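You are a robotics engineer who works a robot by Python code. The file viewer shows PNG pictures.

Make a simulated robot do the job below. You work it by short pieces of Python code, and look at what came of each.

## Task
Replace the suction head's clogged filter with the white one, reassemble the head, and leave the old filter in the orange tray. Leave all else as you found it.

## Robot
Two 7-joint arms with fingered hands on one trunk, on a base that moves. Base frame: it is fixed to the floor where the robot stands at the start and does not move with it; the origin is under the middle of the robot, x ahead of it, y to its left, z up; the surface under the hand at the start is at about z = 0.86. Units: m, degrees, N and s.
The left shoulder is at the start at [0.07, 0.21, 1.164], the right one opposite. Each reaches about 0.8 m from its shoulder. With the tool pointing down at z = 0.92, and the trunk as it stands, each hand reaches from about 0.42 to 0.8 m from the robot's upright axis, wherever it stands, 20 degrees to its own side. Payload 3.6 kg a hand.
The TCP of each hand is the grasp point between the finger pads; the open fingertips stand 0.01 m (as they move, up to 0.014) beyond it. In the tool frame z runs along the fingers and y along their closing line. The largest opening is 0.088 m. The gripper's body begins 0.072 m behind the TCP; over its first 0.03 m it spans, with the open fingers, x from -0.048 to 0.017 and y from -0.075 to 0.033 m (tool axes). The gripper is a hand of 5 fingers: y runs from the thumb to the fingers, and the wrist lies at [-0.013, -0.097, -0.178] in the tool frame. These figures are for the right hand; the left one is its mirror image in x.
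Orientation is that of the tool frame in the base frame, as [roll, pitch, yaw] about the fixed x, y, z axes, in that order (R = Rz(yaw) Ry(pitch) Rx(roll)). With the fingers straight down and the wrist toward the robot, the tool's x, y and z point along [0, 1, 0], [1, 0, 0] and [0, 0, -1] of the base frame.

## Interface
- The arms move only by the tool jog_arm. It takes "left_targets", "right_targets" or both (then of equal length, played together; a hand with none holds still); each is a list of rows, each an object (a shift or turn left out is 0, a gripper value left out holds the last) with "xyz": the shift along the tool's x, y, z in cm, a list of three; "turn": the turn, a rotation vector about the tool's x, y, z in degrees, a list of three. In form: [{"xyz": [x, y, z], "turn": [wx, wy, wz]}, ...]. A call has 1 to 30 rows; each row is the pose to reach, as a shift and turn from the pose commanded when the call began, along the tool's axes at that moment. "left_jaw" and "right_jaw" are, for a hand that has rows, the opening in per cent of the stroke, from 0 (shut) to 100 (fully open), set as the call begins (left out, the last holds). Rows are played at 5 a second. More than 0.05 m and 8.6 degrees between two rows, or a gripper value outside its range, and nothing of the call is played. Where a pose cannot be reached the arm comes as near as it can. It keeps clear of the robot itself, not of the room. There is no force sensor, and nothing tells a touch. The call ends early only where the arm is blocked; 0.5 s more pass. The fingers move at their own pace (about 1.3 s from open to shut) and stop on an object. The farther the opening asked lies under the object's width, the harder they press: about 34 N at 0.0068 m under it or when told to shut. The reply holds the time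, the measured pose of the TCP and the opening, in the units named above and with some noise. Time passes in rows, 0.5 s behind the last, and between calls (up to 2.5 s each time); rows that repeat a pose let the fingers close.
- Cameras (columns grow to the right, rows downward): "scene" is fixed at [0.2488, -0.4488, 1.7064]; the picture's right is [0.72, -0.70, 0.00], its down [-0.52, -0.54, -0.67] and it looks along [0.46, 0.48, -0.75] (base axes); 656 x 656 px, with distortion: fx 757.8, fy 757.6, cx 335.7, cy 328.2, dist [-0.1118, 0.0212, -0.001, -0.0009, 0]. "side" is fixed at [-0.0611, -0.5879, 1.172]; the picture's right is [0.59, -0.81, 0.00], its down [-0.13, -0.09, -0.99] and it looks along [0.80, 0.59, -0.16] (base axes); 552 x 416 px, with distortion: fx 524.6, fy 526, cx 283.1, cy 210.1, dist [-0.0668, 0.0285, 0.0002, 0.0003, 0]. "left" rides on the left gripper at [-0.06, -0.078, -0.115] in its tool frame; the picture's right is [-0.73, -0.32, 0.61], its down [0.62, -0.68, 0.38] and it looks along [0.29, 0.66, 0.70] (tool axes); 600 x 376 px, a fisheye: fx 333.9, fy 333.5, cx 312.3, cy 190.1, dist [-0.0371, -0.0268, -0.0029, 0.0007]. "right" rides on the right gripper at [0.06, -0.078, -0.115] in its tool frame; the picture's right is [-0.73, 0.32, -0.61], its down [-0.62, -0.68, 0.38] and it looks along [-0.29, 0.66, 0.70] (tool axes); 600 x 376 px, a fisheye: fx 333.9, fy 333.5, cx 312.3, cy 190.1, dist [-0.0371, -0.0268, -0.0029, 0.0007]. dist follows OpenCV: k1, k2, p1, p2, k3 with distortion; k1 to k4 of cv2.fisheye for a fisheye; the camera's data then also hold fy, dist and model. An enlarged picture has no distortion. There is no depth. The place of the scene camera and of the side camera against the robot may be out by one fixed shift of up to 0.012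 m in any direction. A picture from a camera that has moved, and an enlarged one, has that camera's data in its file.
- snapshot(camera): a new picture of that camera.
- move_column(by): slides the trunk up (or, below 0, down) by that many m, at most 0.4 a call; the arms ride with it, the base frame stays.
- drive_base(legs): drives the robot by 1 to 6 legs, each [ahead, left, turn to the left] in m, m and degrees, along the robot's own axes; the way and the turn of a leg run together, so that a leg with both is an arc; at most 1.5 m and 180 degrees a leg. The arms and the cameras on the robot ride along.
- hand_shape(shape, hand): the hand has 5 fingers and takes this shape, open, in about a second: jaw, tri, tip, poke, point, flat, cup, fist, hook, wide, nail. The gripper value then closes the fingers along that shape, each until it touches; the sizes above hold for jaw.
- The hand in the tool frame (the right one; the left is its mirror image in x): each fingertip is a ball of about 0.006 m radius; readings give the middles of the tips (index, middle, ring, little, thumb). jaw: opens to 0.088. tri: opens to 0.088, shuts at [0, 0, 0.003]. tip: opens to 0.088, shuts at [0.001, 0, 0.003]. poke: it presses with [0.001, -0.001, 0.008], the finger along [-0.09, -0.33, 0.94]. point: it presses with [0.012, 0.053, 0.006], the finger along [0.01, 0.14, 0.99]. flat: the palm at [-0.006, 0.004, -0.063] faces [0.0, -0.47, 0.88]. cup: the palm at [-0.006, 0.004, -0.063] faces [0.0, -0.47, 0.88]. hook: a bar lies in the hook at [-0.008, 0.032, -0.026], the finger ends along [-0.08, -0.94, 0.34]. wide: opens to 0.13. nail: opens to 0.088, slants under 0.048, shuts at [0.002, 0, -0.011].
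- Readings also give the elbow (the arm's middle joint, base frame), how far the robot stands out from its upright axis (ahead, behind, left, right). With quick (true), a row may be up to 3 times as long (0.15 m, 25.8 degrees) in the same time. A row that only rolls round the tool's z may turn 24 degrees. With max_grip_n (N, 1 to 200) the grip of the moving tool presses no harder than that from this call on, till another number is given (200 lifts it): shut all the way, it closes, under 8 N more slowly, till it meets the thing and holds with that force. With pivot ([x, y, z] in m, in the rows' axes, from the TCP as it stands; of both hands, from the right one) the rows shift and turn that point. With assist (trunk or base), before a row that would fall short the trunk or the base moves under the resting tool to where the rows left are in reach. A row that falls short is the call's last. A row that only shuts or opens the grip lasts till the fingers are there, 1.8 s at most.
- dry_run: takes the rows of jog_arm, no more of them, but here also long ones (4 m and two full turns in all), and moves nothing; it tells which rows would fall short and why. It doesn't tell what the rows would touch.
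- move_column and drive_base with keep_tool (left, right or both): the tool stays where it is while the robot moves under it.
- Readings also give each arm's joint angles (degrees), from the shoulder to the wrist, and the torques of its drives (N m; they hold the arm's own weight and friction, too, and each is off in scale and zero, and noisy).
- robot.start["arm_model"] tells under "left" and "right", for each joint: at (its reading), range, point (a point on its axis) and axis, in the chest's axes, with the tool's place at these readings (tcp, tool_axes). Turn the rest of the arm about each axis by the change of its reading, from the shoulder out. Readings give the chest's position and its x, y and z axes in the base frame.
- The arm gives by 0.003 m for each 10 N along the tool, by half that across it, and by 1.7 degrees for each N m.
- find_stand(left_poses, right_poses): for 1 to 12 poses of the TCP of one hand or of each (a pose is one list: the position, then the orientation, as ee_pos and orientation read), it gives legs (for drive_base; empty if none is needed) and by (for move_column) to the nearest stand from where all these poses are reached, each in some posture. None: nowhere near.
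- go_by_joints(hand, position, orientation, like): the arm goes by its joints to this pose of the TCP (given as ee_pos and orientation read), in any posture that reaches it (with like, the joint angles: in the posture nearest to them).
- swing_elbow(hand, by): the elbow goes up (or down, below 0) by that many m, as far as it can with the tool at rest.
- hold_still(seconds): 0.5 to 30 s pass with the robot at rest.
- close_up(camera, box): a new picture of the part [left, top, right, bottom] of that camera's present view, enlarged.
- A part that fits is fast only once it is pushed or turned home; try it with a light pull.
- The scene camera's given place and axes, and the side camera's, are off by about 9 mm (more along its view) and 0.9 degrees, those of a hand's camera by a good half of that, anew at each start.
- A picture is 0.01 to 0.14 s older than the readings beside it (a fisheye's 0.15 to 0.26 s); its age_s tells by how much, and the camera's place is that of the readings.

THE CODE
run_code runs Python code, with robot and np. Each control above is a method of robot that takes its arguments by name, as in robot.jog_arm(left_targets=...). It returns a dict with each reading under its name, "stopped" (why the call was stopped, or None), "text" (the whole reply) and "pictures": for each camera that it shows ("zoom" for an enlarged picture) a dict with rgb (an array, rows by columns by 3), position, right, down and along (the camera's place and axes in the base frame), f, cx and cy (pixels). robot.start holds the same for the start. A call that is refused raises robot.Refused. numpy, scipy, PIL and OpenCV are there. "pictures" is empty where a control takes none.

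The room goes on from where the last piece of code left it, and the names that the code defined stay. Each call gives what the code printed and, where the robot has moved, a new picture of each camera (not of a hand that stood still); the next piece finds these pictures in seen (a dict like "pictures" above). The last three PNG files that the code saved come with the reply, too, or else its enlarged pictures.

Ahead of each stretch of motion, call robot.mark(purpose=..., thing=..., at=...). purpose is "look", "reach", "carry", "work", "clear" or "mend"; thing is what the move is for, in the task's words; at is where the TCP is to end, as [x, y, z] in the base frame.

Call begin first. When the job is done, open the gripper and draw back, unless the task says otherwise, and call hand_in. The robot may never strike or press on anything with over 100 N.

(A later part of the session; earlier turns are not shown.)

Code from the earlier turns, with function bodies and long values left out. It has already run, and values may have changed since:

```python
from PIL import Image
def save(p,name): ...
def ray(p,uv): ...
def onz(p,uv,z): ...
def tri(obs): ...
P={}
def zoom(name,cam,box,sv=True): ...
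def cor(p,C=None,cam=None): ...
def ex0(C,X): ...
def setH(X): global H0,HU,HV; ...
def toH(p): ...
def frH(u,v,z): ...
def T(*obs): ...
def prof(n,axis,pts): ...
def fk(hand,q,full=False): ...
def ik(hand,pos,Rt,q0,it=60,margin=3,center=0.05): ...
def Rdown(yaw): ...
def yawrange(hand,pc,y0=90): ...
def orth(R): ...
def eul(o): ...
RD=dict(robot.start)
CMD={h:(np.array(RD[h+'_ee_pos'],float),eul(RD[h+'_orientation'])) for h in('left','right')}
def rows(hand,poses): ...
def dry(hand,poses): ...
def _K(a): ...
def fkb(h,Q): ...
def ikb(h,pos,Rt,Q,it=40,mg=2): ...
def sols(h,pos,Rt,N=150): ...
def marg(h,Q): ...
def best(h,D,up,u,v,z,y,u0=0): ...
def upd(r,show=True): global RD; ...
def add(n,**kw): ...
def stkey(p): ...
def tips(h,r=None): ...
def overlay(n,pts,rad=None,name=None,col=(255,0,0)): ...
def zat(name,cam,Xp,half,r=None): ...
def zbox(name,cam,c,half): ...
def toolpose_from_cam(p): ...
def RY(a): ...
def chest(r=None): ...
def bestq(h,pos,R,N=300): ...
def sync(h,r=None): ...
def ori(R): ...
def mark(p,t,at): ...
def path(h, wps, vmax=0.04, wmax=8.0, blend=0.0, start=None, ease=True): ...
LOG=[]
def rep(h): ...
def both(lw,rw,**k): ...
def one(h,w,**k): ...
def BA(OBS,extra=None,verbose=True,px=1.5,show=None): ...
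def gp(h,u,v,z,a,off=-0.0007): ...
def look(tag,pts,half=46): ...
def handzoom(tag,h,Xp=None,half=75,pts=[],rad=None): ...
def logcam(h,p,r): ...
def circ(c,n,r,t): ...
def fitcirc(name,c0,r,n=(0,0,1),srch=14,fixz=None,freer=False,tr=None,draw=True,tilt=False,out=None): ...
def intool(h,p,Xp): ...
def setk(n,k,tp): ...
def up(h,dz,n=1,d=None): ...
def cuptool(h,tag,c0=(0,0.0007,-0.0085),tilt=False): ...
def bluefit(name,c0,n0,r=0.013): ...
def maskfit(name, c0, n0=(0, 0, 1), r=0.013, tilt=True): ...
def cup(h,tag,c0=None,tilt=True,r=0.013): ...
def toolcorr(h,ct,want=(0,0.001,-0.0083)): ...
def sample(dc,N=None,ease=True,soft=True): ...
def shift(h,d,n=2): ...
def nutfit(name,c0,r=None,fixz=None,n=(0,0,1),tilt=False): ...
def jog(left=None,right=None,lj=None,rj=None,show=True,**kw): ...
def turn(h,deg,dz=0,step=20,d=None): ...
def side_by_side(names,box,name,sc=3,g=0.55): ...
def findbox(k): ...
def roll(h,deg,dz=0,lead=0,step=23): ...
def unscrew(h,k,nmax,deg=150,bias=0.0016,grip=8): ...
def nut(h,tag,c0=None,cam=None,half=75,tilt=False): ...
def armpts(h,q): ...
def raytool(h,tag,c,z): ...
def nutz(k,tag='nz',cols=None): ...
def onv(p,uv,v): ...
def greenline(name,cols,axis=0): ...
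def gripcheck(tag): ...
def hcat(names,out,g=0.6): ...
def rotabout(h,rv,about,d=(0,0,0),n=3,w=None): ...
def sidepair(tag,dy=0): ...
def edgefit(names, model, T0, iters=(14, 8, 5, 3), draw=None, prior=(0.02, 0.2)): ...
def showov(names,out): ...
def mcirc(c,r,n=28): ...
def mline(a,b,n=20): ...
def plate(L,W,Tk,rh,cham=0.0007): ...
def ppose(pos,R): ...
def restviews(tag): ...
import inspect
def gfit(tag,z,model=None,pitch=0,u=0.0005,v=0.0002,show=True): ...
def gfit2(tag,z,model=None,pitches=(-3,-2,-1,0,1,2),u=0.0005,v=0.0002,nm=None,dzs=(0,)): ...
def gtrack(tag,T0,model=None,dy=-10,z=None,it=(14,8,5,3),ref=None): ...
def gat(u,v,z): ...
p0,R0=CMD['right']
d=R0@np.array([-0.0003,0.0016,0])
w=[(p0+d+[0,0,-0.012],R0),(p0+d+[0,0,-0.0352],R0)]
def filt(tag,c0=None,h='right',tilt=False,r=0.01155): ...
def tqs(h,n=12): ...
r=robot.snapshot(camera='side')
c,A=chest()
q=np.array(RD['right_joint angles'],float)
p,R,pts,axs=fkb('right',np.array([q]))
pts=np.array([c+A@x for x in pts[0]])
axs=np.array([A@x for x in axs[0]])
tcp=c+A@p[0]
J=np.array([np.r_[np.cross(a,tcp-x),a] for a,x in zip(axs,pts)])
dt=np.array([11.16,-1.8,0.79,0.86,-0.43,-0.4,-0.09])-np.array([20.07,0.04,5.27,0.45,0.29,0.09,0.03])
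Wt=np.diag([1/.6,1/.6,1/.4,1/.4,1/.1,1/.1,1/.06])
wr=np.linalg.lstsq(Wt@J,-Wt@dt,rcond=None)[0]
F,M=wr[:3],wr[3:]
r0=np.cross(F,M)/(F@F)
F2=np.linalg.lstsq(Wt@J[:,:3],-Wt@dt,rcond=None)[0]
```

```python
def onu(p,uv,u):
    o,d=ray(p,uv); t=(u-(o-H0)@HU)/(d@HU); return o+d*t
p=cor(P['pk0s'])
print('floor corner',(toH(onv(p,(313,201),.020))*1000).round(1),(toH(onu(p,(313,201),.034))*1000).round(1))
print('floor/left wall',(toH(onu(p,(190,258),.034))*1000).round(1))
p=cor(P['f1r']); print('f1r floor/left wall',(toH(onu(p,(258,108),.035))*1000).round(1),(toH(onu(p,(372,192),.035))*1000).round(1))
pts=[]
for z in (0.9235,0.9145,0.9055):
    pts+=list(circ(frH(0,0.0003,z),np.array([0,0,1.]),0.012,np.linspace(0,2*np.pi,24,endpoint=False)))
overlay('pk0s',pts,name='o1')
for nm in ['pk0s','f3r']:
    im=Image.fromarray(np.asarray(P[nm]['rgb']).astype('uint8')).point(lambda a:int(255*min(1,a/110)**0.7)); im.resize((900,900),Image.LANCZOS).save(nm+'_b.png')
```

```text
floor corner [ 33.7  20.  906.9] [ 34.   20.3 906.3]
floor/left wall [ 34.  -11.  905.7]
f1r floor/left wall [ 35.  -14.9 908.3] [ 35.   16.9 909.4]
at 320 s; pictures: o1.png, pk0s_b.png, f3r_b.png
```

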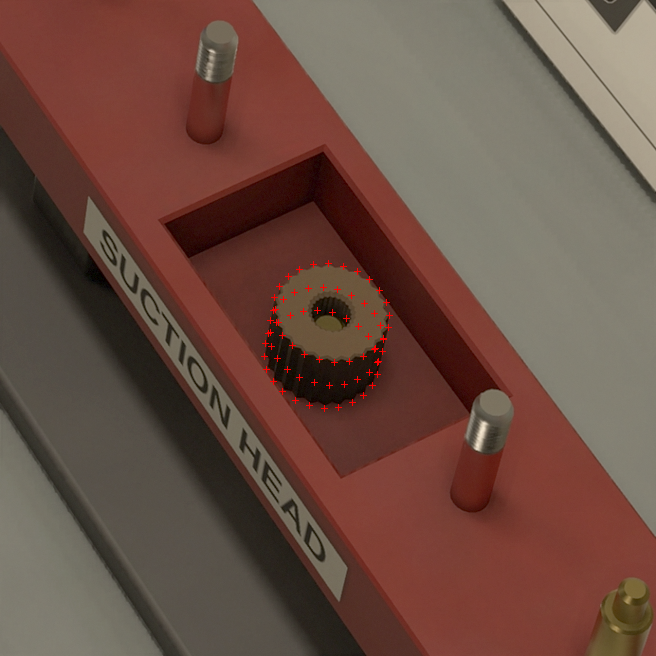

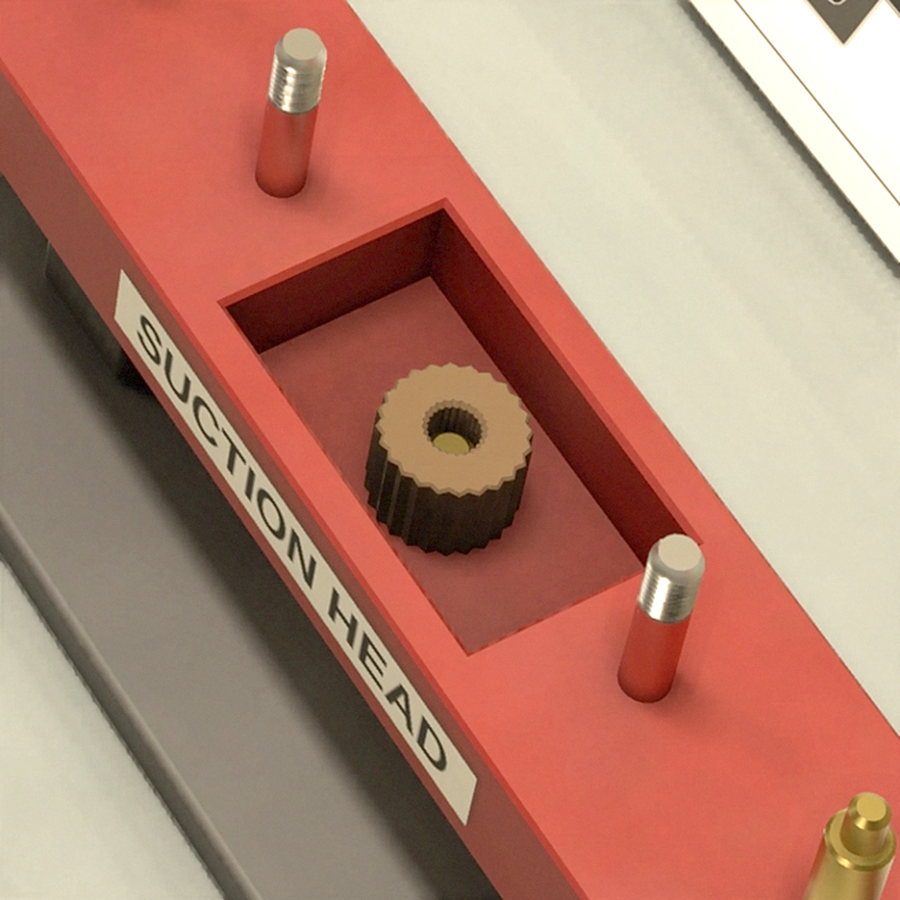

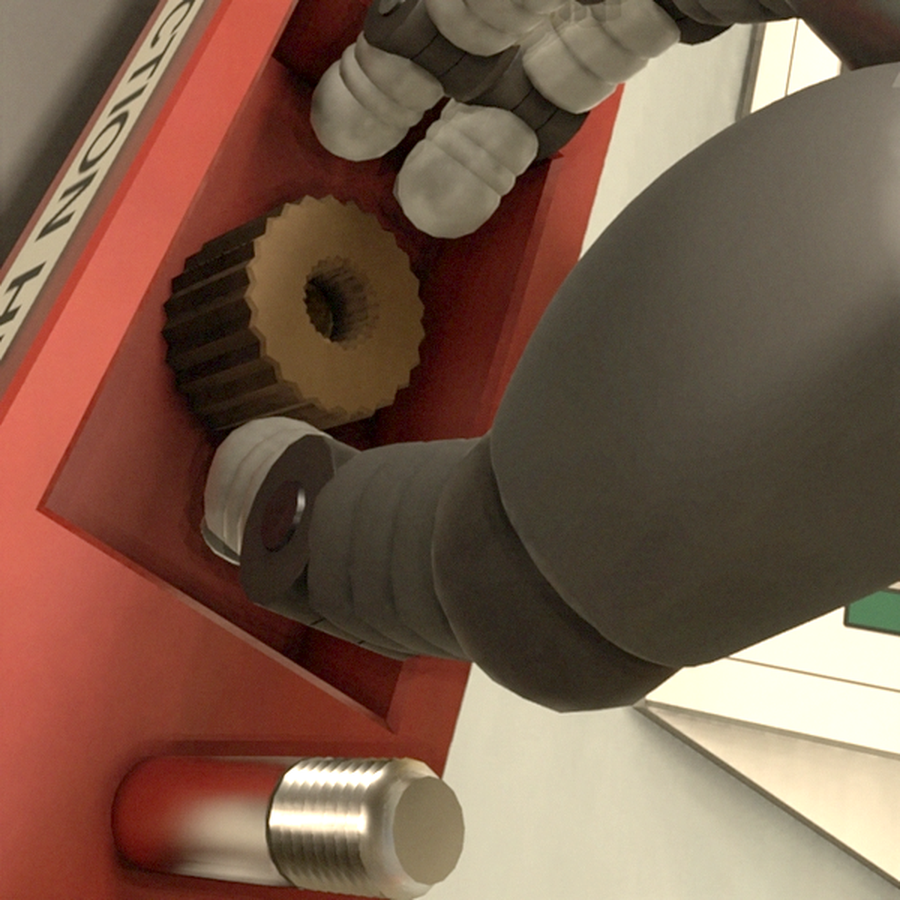

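```python
import re
ws=[(re.search(r'time: ([\d.]+)',t).group(1),re.findall(r'(left|right)_width: ([\d.]+)',t)) for t in LOG[:60:3]]
print(ws)
p0,R0=CMD['right']
jog(right=[(p0+[0,0,0.0012],R0)]*4,rj=0,max_grip_n=12)
c,nn,ct=filt('f4r'); print([(toH(x)*1000).round(1) for x in tips('right')[[0,1,4]]])
zat('f4d','side',frH(0,0,.935),46); overlay('f4d',tips('right')[[0,1,4]],0.006)
```

```text
[('12.2', [('left', '0.0417'), ('right', '0.0863')]), ('18.1', [('left', '0.0128'), ('right', '0.0112')]), ('23.9', [('left', '0.0416'), ('right', '0.0126')]), ('27.6', [('left', '0.0151'), ('right', '0.0392')]), ('33.3', [('left', '0.0146'), ('right', '0.0409')]), ('40.0', [('left', '0.041'), ('right', '0.0129')]), ('47.5', [('left', '0.041'), ('right', '0.0115')]), ('52.8', [('left', '0.041'), ('right', '0.0431')]), ('60.5', [('left', '0.041'), ('right', '0.0399')]), ('68.4', [('left', '0.041'), ('right', '0.0408')]), ('76.5', [('left', '0.041'), ('right', '0.0402')]), ('84.3', [('left', '0.041'), ('right', '0.04')]), ('92.4', [('left', '0.041'), ('right', '0.0411')]), ('100.7', [('left', '0.041'), ('right', '0.0411')]), ('108.3', [('left', '0.041'), ('right', '0.0399')]), ('116.6', [('left', '0.041'), ('right', '0.0397')]), ('124.7', [('left', '0.041'), ('right', '0.04')]), ('130.1', [('left', '0.041'), ('right', '0.0212')]), ('136.2', [('left', '0.041'), ('right', '0.0414')]), ('145.1', [('left', '0.0168'), ('right', '0.0417')])]
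right H [  1.    0.6 920.9] err [ 0.1  0.3 -0.1] rot [-0.   0.3 -0. ] w 0.0154 q [74.8, 14.8, -100.6, 59.8, 118.2, -46.9, -61.4] tq [19.91, -1.44, 4.54, 1.05, 0.31, 0.01, 0.05]
right top H [  0.7  -2.2 925.3] tool [ 1.9  0.2 -3.4] tilt u,v [0. 0.] res 0.79
[array([ 14.6,  -7.3, 916.1]), array([ 13.5,   6.6, 917.8]), array([-14.7,   1. , 917.7])]
at 322 s; pictures: scene, right, side, f4r.png, f4d.png
```

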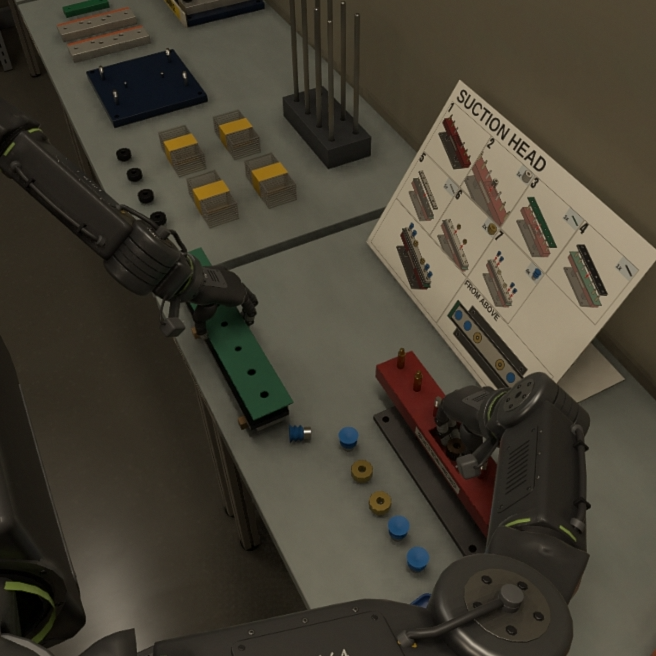

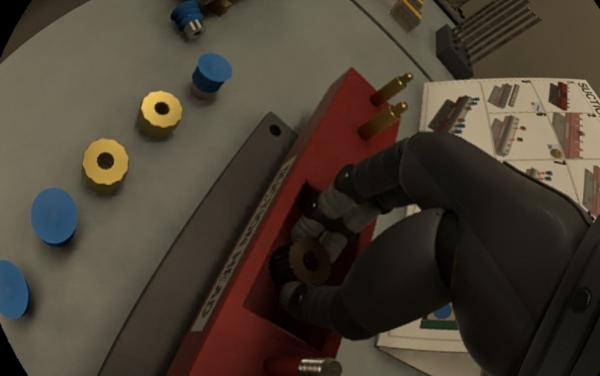

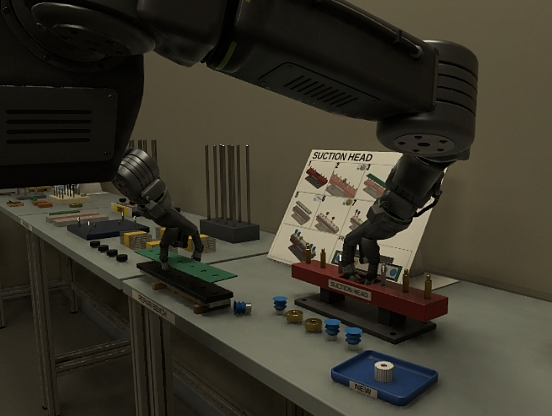

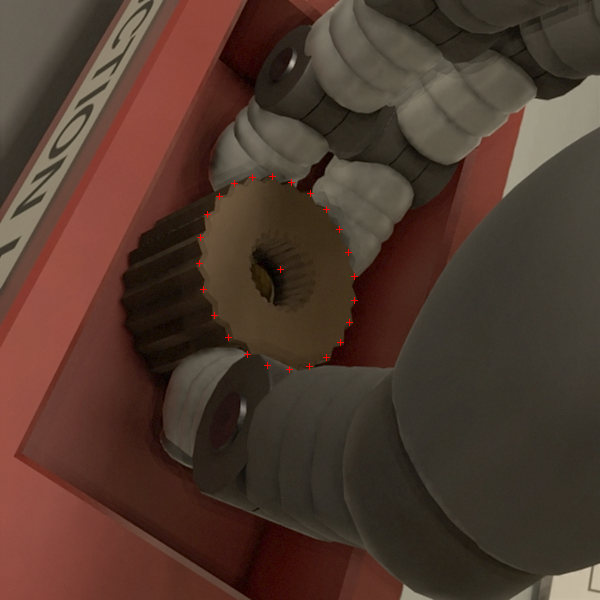

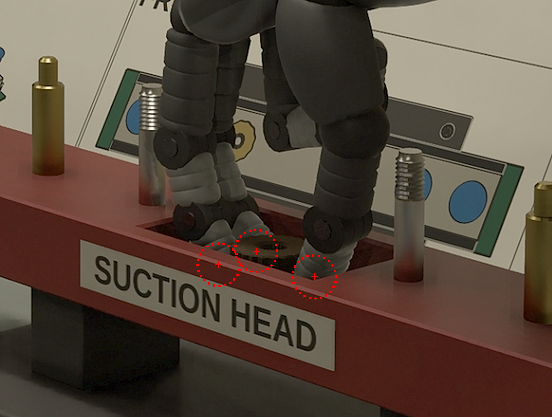

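```python
FOLD=dict(cmd=CMD['right'],ct=ct,c=c)
mark('work','old filter',CMD['right'][0]+[0,0,0.03])
jog(right=[(CMD['right'][0]+[0,0,z],CMD['right'][1]) for z in (0.003,0.007,0.012,0.018,0.026,0.032,0.033)])
c,nn,ct=filt('f5r',tilt=True); print([(toH(x)*1000).round(1) for x in tips('right')[[0,1,4]]])
zat('f5d','side',frH(0,0,.935),46); zat('f5s','scene',frH(0,0,.92),55); hcat(['f5d','f5s'],'cmp')
```

```text
right H [  0.1   0.2 953.9] err [-0.8 -0.1 -0.1] rot [-0.   0.3 -0. ] w 0.0149 q [78.2, 16.9, -99.9, 64.5, 117.2, -48.4, -57.2] tq [19.68, -0.67, 5.12, 0.43, 0.26, 0.05, -0.04]
right top H [  1.1  -1.5 956.6] tool [ 1.7  0.8 -2. ] tilt u,v [ 1.5 -1.8] res 0.74
[array([ 13.7,  -7.7, 949.1]), array([ 11.5,   7.5, 951.4]), array([-15.6,   0.6, 950.7])]
at 324 s; pictures: scene, right, side, f5r.png, cmp.png
```

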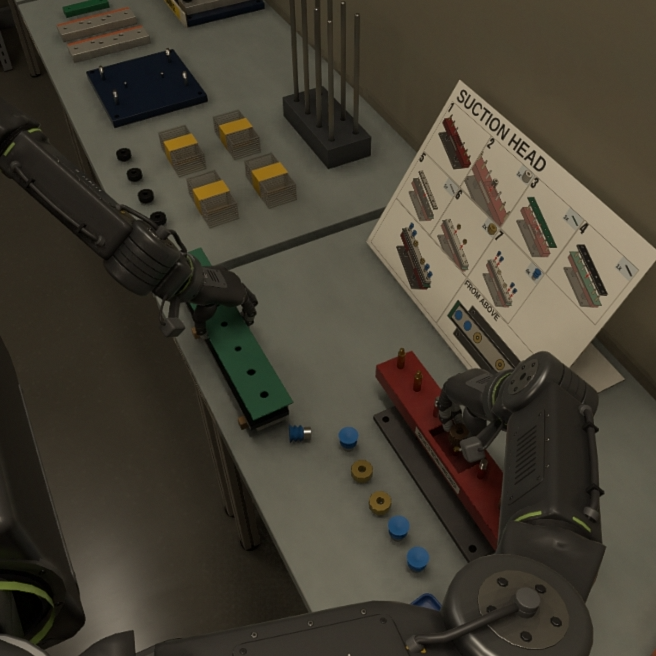

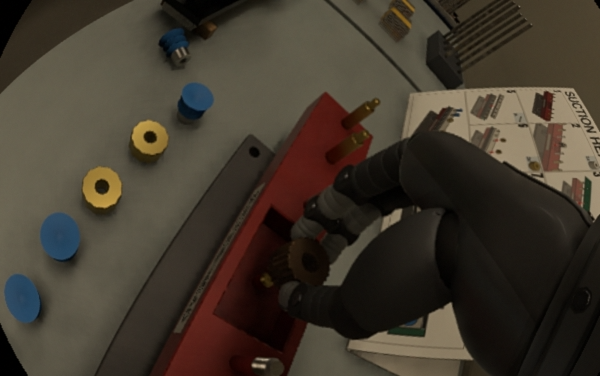

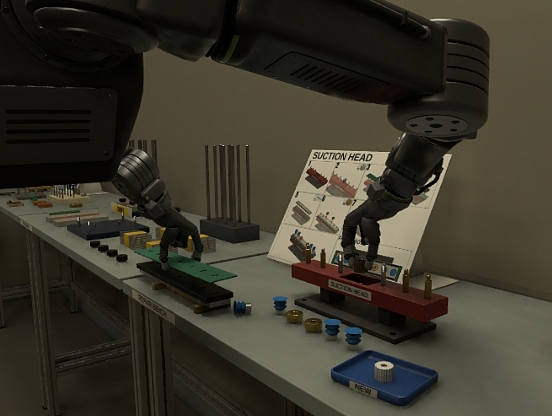

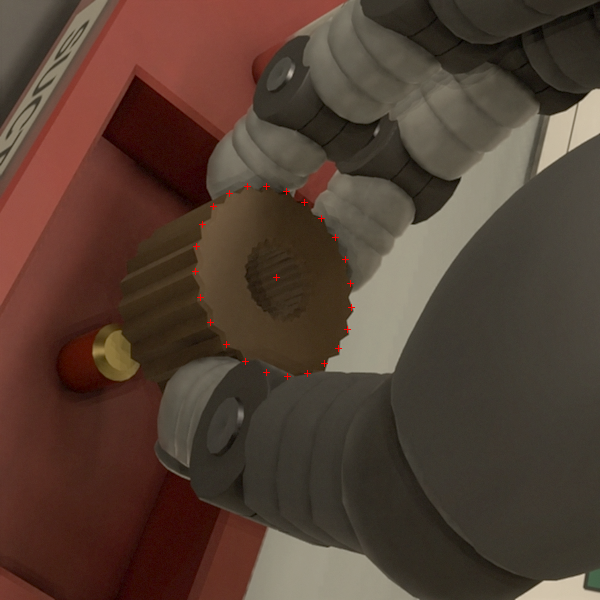

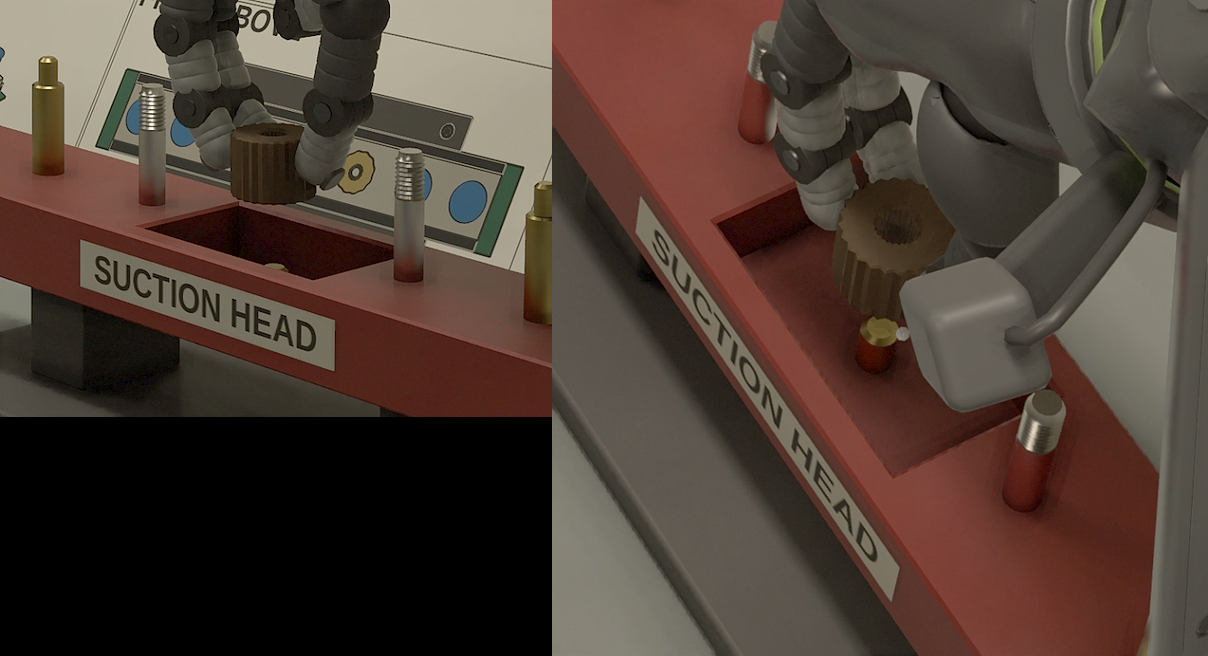

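```python
F5=dict(cmd=CMD['right'],ct=ct,c=c)
w=[gp('right',0,0,1.005,90),gp('right',-.22,.06,1.005,35),gp('right',-.354,.124,0.97,0),gp('right',-.354,.124,0.925,0)]
rows_=one('right',w,vmax=0.04,wmax=8,blend=[0.025,0.05,0.025]); print(len(rows_)); print(dry('right',rows_)['text'][:200])
mark('carry','old filter',gp('right',-.354,.124,0.879,0)[0])
jog(right=rows_)
zat('t1r','right',frH(-.358,.13,.88),150); save(P['t1r'],'t1r.png')
c,nn,ct=filt('f6r',tilt=True)
```

```text
16
every row is in reach
right fingertips at the last pose, as now bent (base frame): [[0.745, -0.548, 0.921], [0.739, -0.562, 0.922], [0.72, -0.57, 0.98], [0.717, -0.579, 0.984], [0.715, -0.547, 0.922]]
right H [-353.6  124.3  925.2] err [0.4 1.  0.2] rot [ 0.1  0.1 -0. ] w 0.0151 q [84.0, 36.9, -121.7, 52.8, 91.9, -23.7, 25.2] tq [20.42, 1.07, 3.78, -1.25, -0.14, 0.34, -0.01]
right top H [-351.7  122.4  929.2] tool [ 2.9 -1.  -4.3] tilt u,v [-0.5 -0. ] res 0.6
at 328 s; pictures: scene, right, side, t1r.png, f6r.png
```

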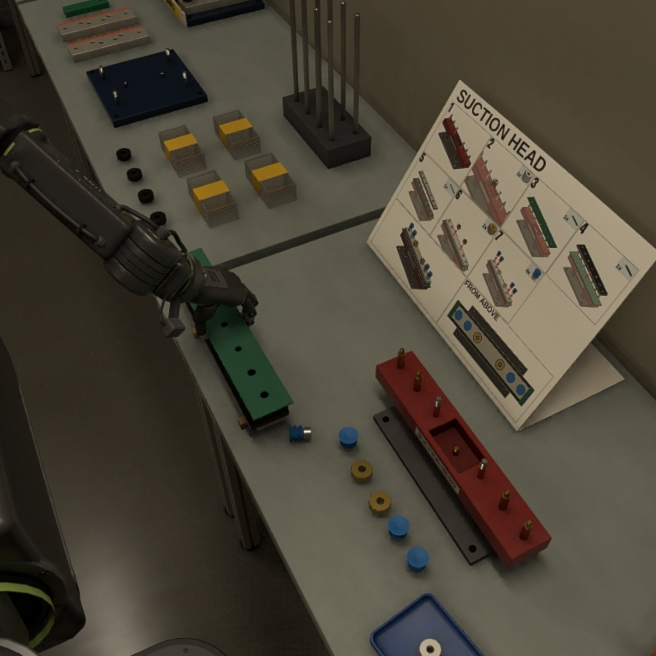

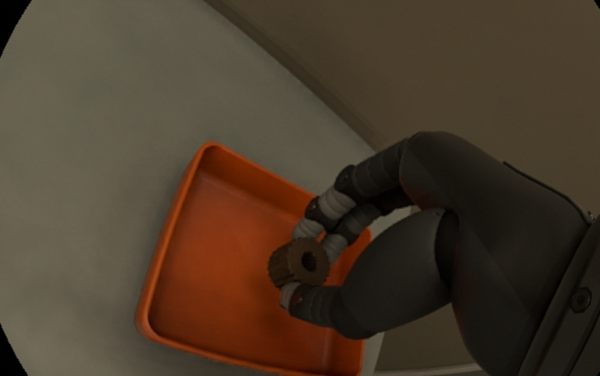

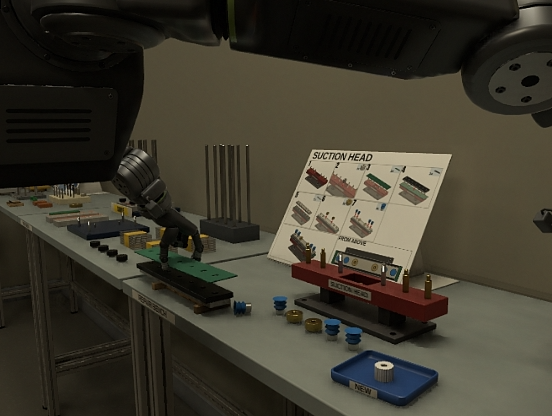

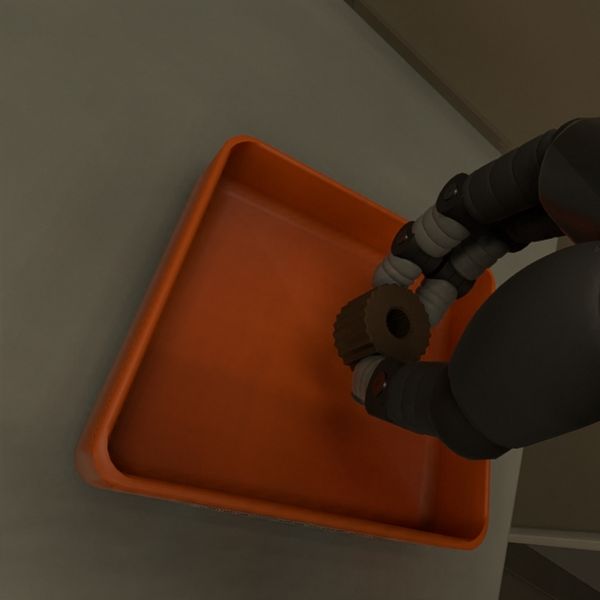

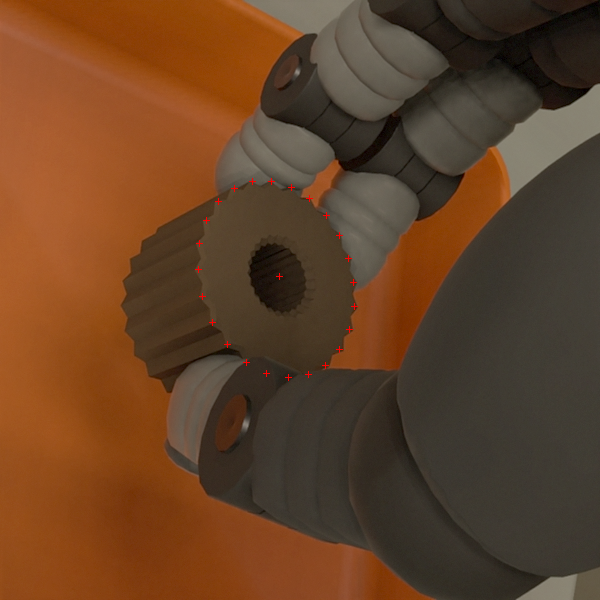

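```python
p=cor(P['t1r'])
for z in (0.885,0.894):
    cs=[toH(onz(p,uv,z)) for uv in [(238,137),(85,485),(486,546),(495,275)]]; print(z,[(x[:2]*1000).round(0) for x in cs],(np.mean(cs,0)*1000).round(0))
g=gp('right',-.354,.124,0.8785,0)
rows_=one('right',[g],vmax=0.014); print(dry('right',rows_)['text'][:100])
jog(right=rows_)
c,nn,ct=filt('f7r',tilt=True)
```

```text
0.885 [array([-285.,  172.]), array([-312.,   61.]), array([-442.,   98.]), array([-415.,  205.])] [-364.  134.  885.]
0.894 [array([-285.,  165.]), array([-311.,   61.]), array([-433.,   95.]), array([-408.,  196.])] [-360.  129.  894.]
every row is in reach
right fingertips at the last pose, as now bent (base frame): [[0.745, -0.548, 
right H [-353.9  123.7  879. ] err [0.1 0.4 0.5] rot [ 0.1 -0.  -0. ] w 0.0151 q [75.1, 32.8, -116.1, 42.3, 96.7, -21.4, 16.1] tq [18.89, 1.46, 3.16, -1.32, -0.02, 0.29, -0.01]
right top H [-351.4  122.7  883.7] tool [ 3.3 -0.6 -3.6] tilt u,v [0.8 0.3] res 0.76
at 330 s; pictures: scene, right, side, f7r.png
```

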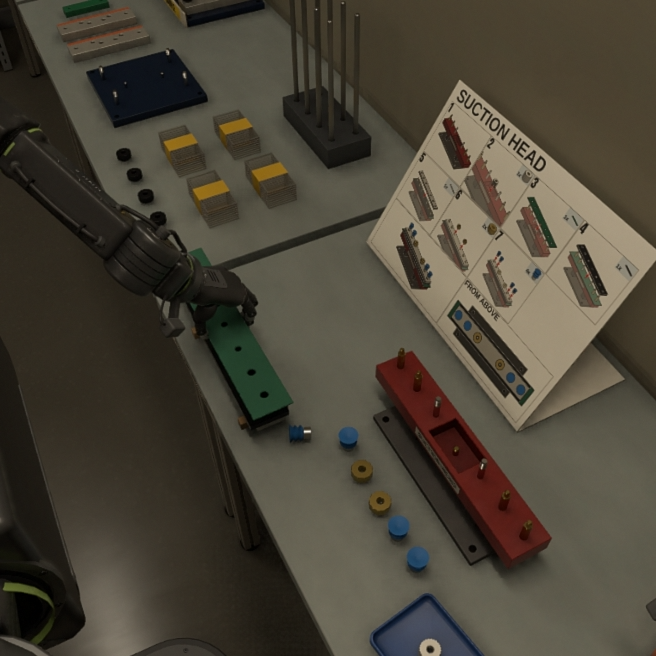

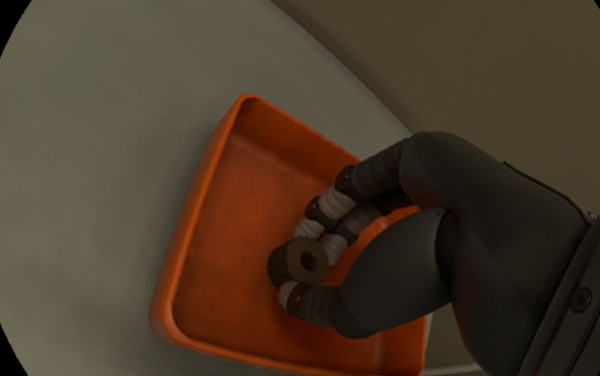

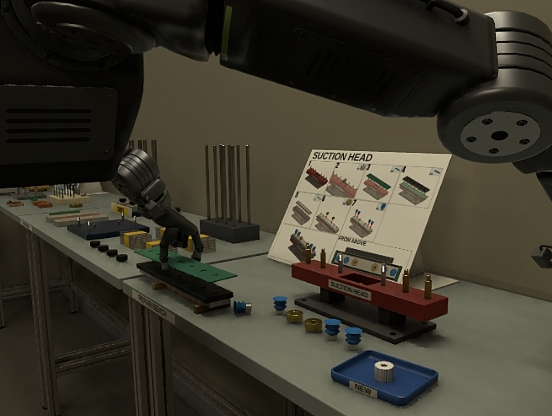

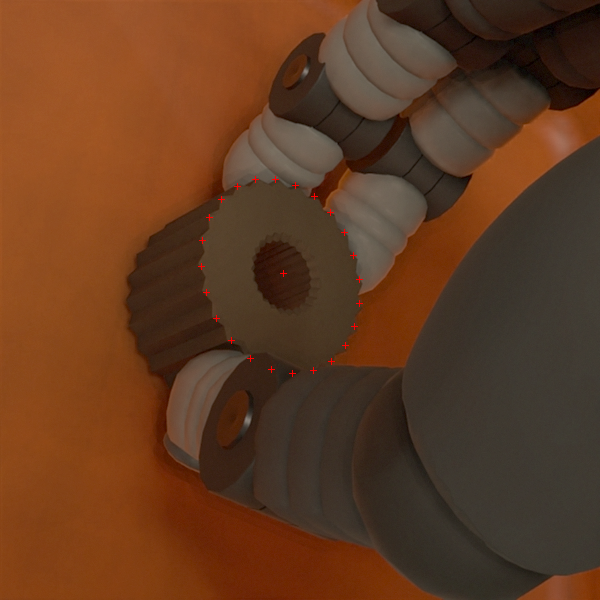

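```python
p0,R0=CMD['right']
mark('clear','old filter',p0+[0,0,0.06])
jog(right=[(p0,R0)]*2+[(p0+[0,0,z],R0) for z in (0.004,0.02,0.045)],rj=44,show=False)
zat('t2r','right',frH(-.354,.124,.88),110); save(P['t2r'],'t2r.png')
mark('reach','white filter',gp('right',-.186,-.147,0.8775,45)[0])
w=[gp('right',-.335,.09,0.97,5),gp('right',-.186,-.147,0.955,45),gp('right',-.186,-.147,0.912,45)]
rows_=one('right',w,vmax=0.042,blend=[0.025,0.025]); print(len(rows_),dry('right',rows_)['text'][:100])
jog(right=rows_)
c,nn,ct=filt('w1r',frH(-.186,-.147,.881))
zat('w1d','side',frH(-.186,-.147,.885),30); overlay('w1d',list(tips('right')[[0,1,4]]),0.006)
```

```text
11 every row is in reach
right fingertips at the last pose, as now bent (base frame): [[0.535, -0.297, 
right H [-186.7 -146.8  913.8] err [-0.2  0.7  1.8] rot [-0.   0.1 -0. ] w 0.0373 q [81.8, 61.7, -121.0, 121.9, 35.2, -29.1, 44.2] tq [11.83, 0.54, 4.15, 1.71, -0.14, 0.27, -0.05]
right top H [-185.6 -147.4  881.7] tool [ 0.3  0.1 31.3] tilt u,v [0. 0.] res 0.75
at 336 s; pictures: scene, right, side, t2r.png, w1r.png, w1d.png
```

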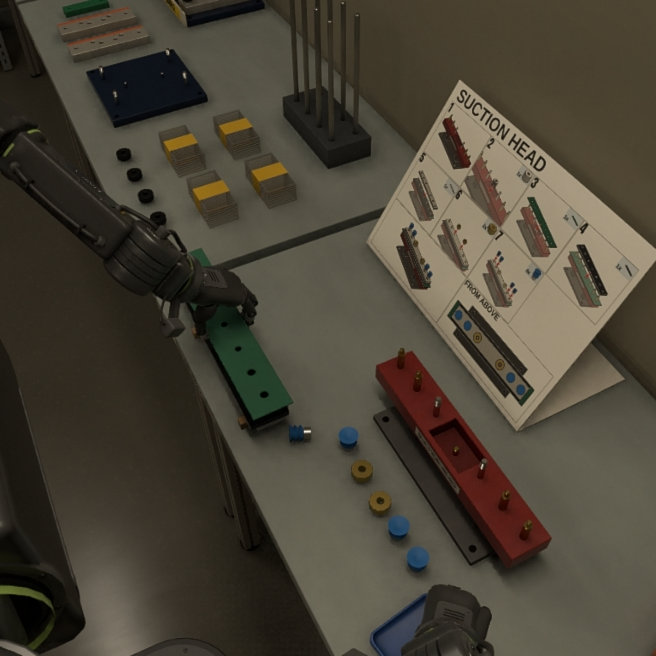

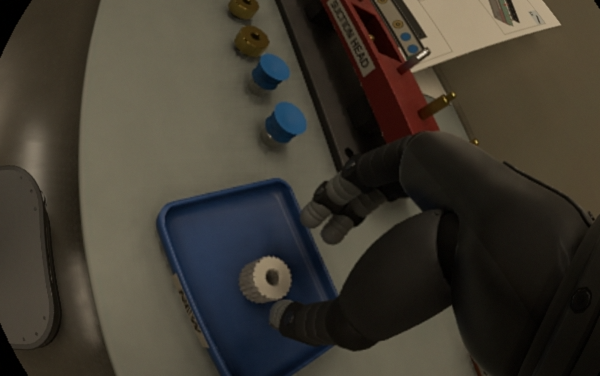

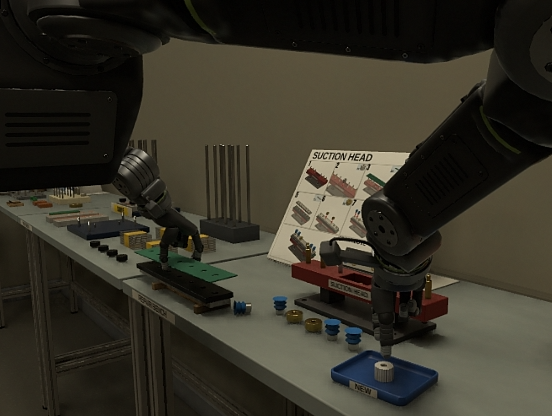

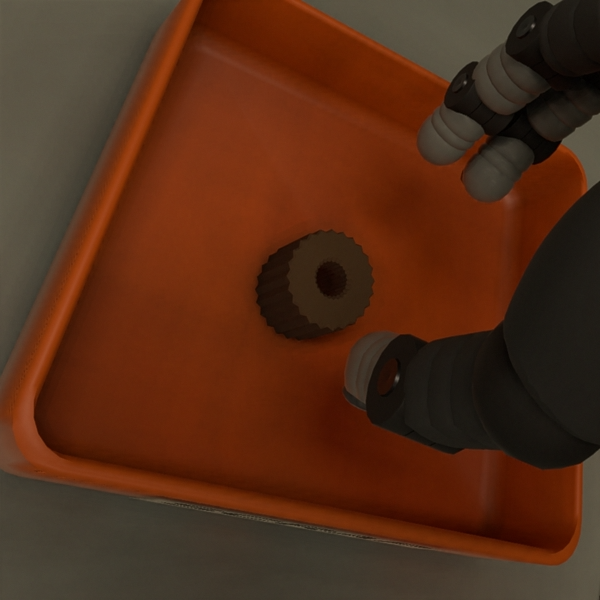

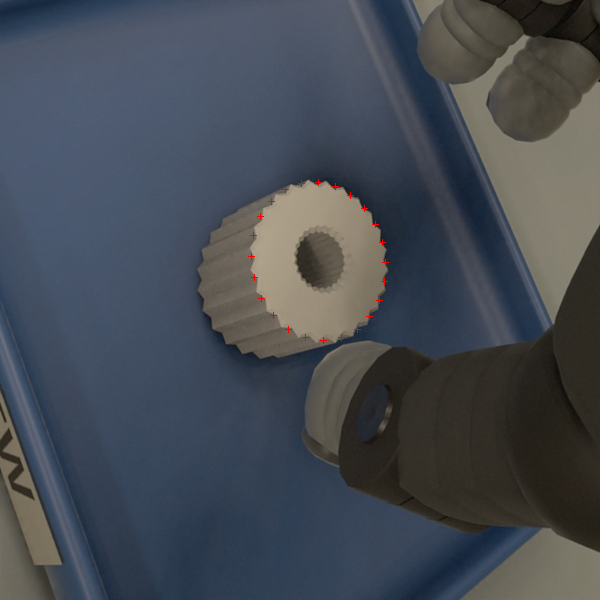

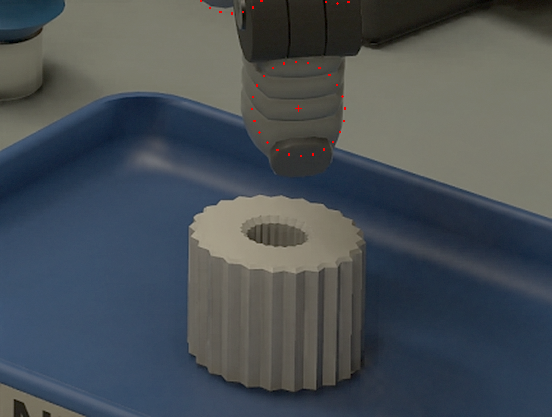

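```python
p0,R0=CMD['right']
jog(right=one('right',[(p0+R0@np.array([0.0002,-0.0002,0])+[0,0,-0.0335],R0)],vmax=0.012))
c,nn,ct=filt('w2r')
if np.hypot(ct[0],ct[1]-0.0003)<0.0016:
    jog(right=[CMD['right']]*4,rj=0,max_grip_n=12)
    c,nn,ct=filt('w3r',tilt=True)
    zat('w3d','side',frH(-.186,-.147,.88),30); overlay('w3d',list(tips('right')[[0,1,4]]),0.006)
```

```text
right H [-187.  -147.   878.1] err [-0.5  0.7 -0.4] rot [-0.1  0.  -0. ] w 0.0373 q [74.6, 59.4, -118.5, 117.1, 28.9, -27.0, 47.3] tq [11.17, 1.27, 4.4, 1.78, -0.21, 0.21, 0.07]
right top H [-186.1 -147.7  882.5] tool [ 0.8 -0.3 -3.1] tilt u,v [0. 0.] res 1.02
right H [-186.8 -147.   878. ] err [-0.3  0.8 -0.5] rot [-0.   0.1 -0. ] w 0.0168 q [74.5, 59.3, -118.5, 117.1, 28.8, -27.0, 47.3] tq [11.94, 1.49, 4.32, 2.11, -0.17, 0.2, 0.01]
right top H [-185.3 -143.   879.4] tool [-2.   3.5 -0. ] tilt u,v [ 4.1 -2.5] res 0.88
at 339 s; pictures: scene, right, side, w2r.png, w3r.png, w3d.png
```

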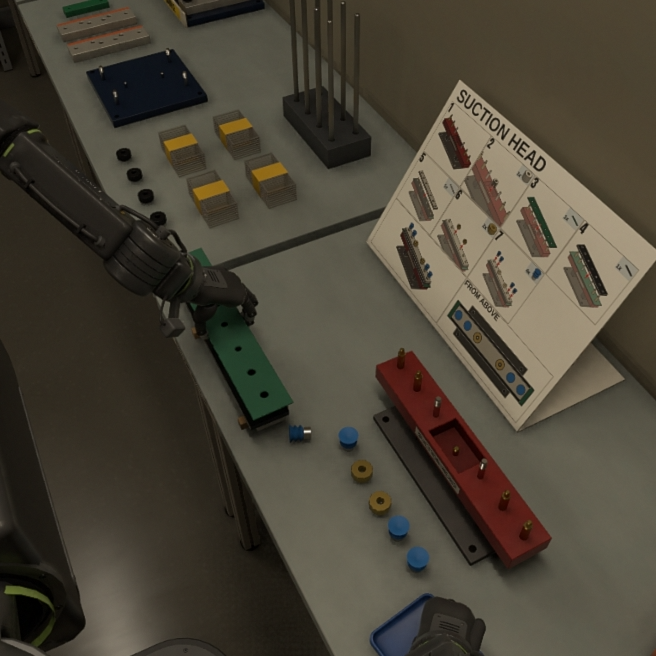

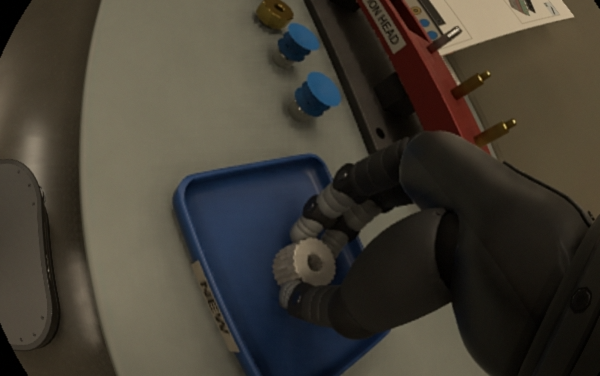

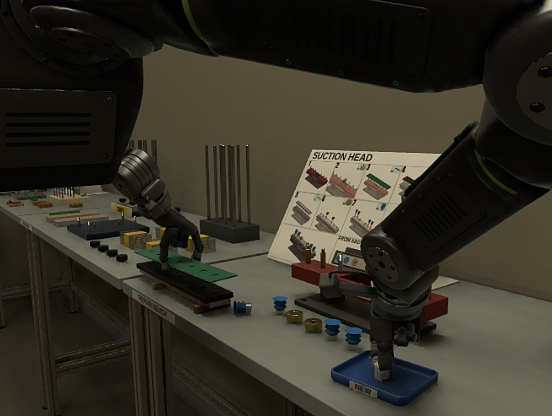

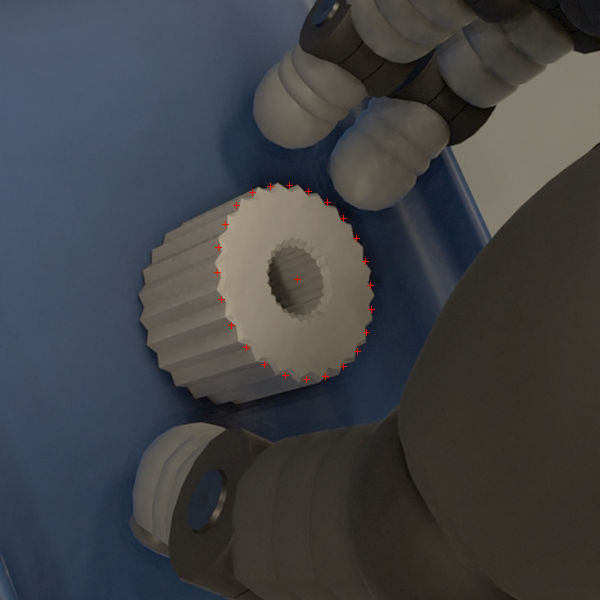

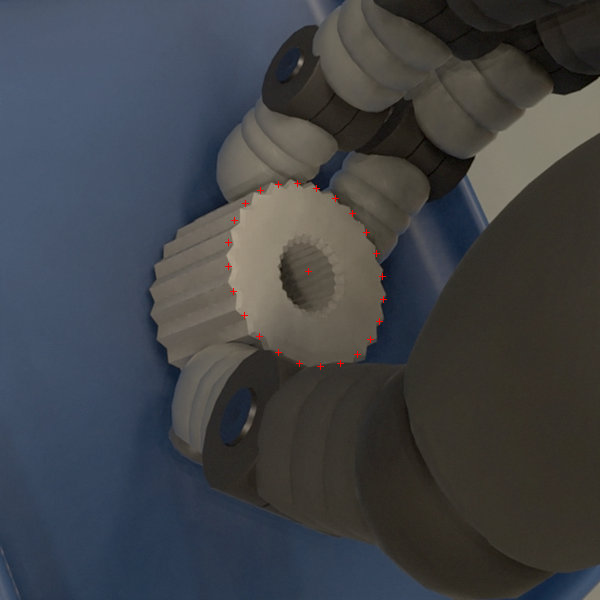

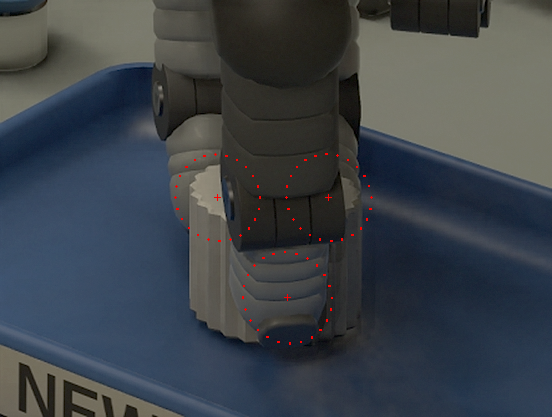

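```python
p0,R0=CMD['right']
mark('carry','white filter',FOLD['cmd'][0])
w=[(p0+[0,0,0.05],R0),gp('right',-0.04,-0.035,1.01,82),(F5['cmd'][0]+[0,0,0.04],F5['cmd'][1]),(F5['cmd'][0]+[0,0,-0.004],F5['cmd'][1])]
rows_=one('right',w,vmax=0.035,blend=[0.03,0.025,0.02]); print(len(rows_),dry('right',rows_)['text'][:60])
jog(right=rows_)
c,nn,ct=filt('w4r',tilt=True)
zat('w4d','side',frH(0,0,.935),46); zat('w4s','scene',frH(0,0,.92),55); hcat(['w4d','w4s'],'cmp')
```

```text
12 every row is in reach
right fingertips at the last pose, as 
right H [  1.6  -0.4 950.3] err [ 0.7 -0.7  0.3] rot [0.  0.1 0.1] w 0.0156 q [79.1, 16.6, -101.7, 64.6, 119.0, -47.3, -57.9] tq [19.68, -0.89, 4.81, 0.81, 0.18, 0.23, 0.07]
right top H [  9.6   2.5 947. ] tool [-3.6  6.   3.3] tilt u,v [ 2.2 -7.9] res 0.85
at 342 s; pictures: scene, right, side, w4r.png, cmp.png
```

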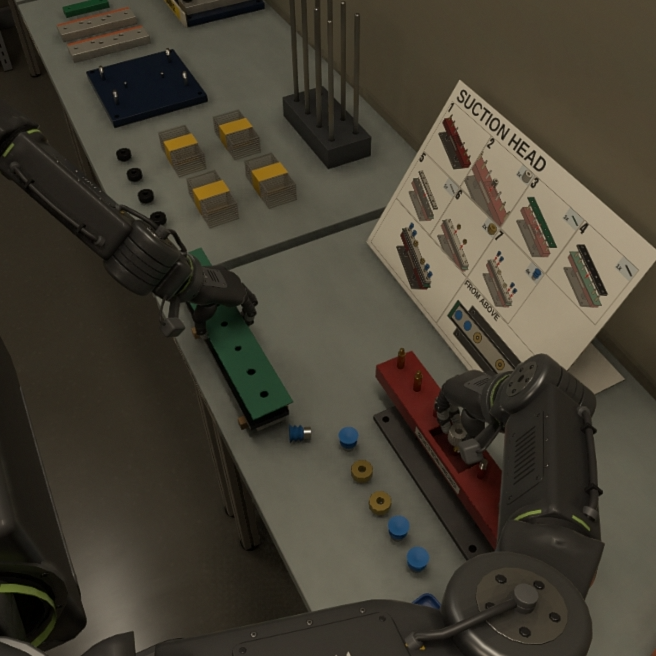

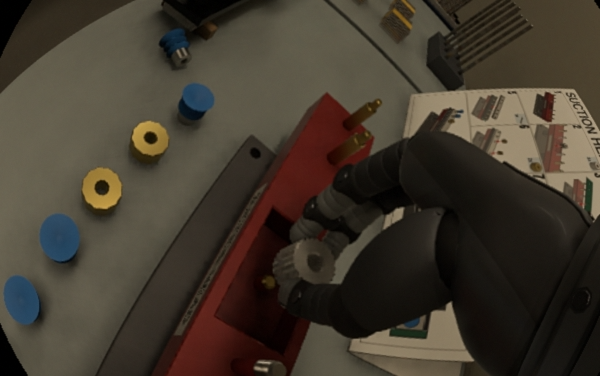

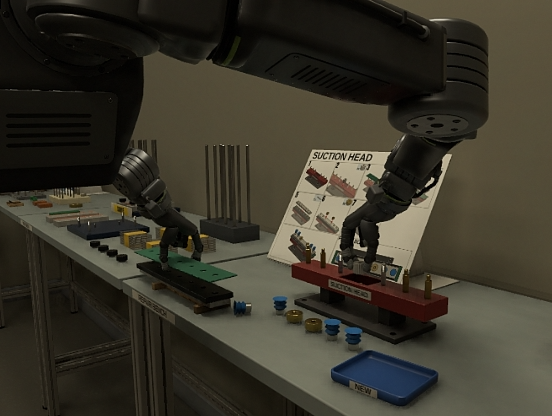

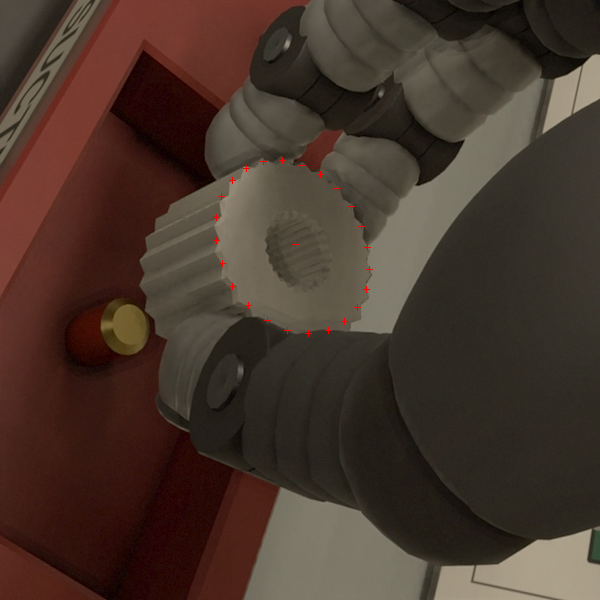

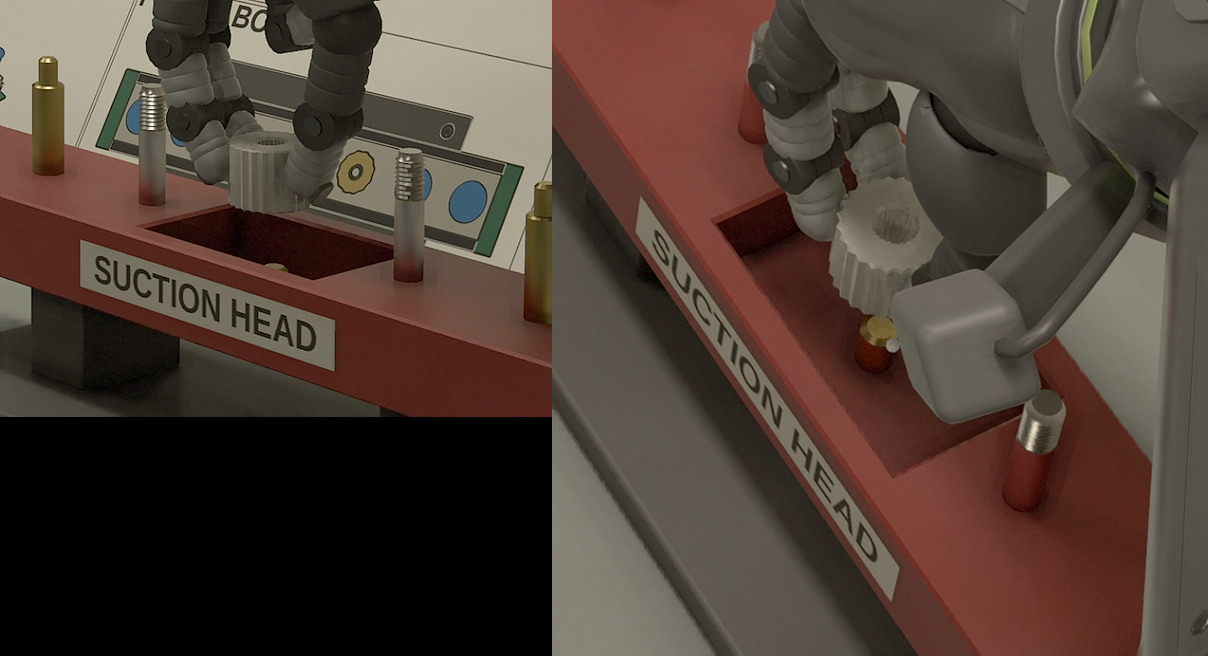

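```python
for o in [(('w4s',344,223),('w4d',268,141)),(('w4s',344,223),('w4d',268,141),('w4r',298,249)),(('w4s',328,327),('w4d',275,267)),(('w4s',328,327),('w4d',275,267),('w4r',128,325)),(('f5s',345,227),('f5d',272,131))]:
    x,e=T(*o); print((toH(x)*1000).round(1),np.round(np.array(e)*1000,1))
zoom('w4dd','side',[340,245,380,275]); zoom('w4ss','scene',[440,415,480,455])
```

```text
[  2.7   0.4 953.5] [0.4 0.4]
[  3.5   0.1 953.6] [1.2 0.4 1.6]
[  0.3   0.7 917.3] [0.1 0.1]
[  0.5  -0.2 917.5] [0.8 0.8 1.6]
[ -0.3  -1.6 957.3] [0.1 0.1]
at 342 s; pictures: w4dd.png, w4ss.png
```

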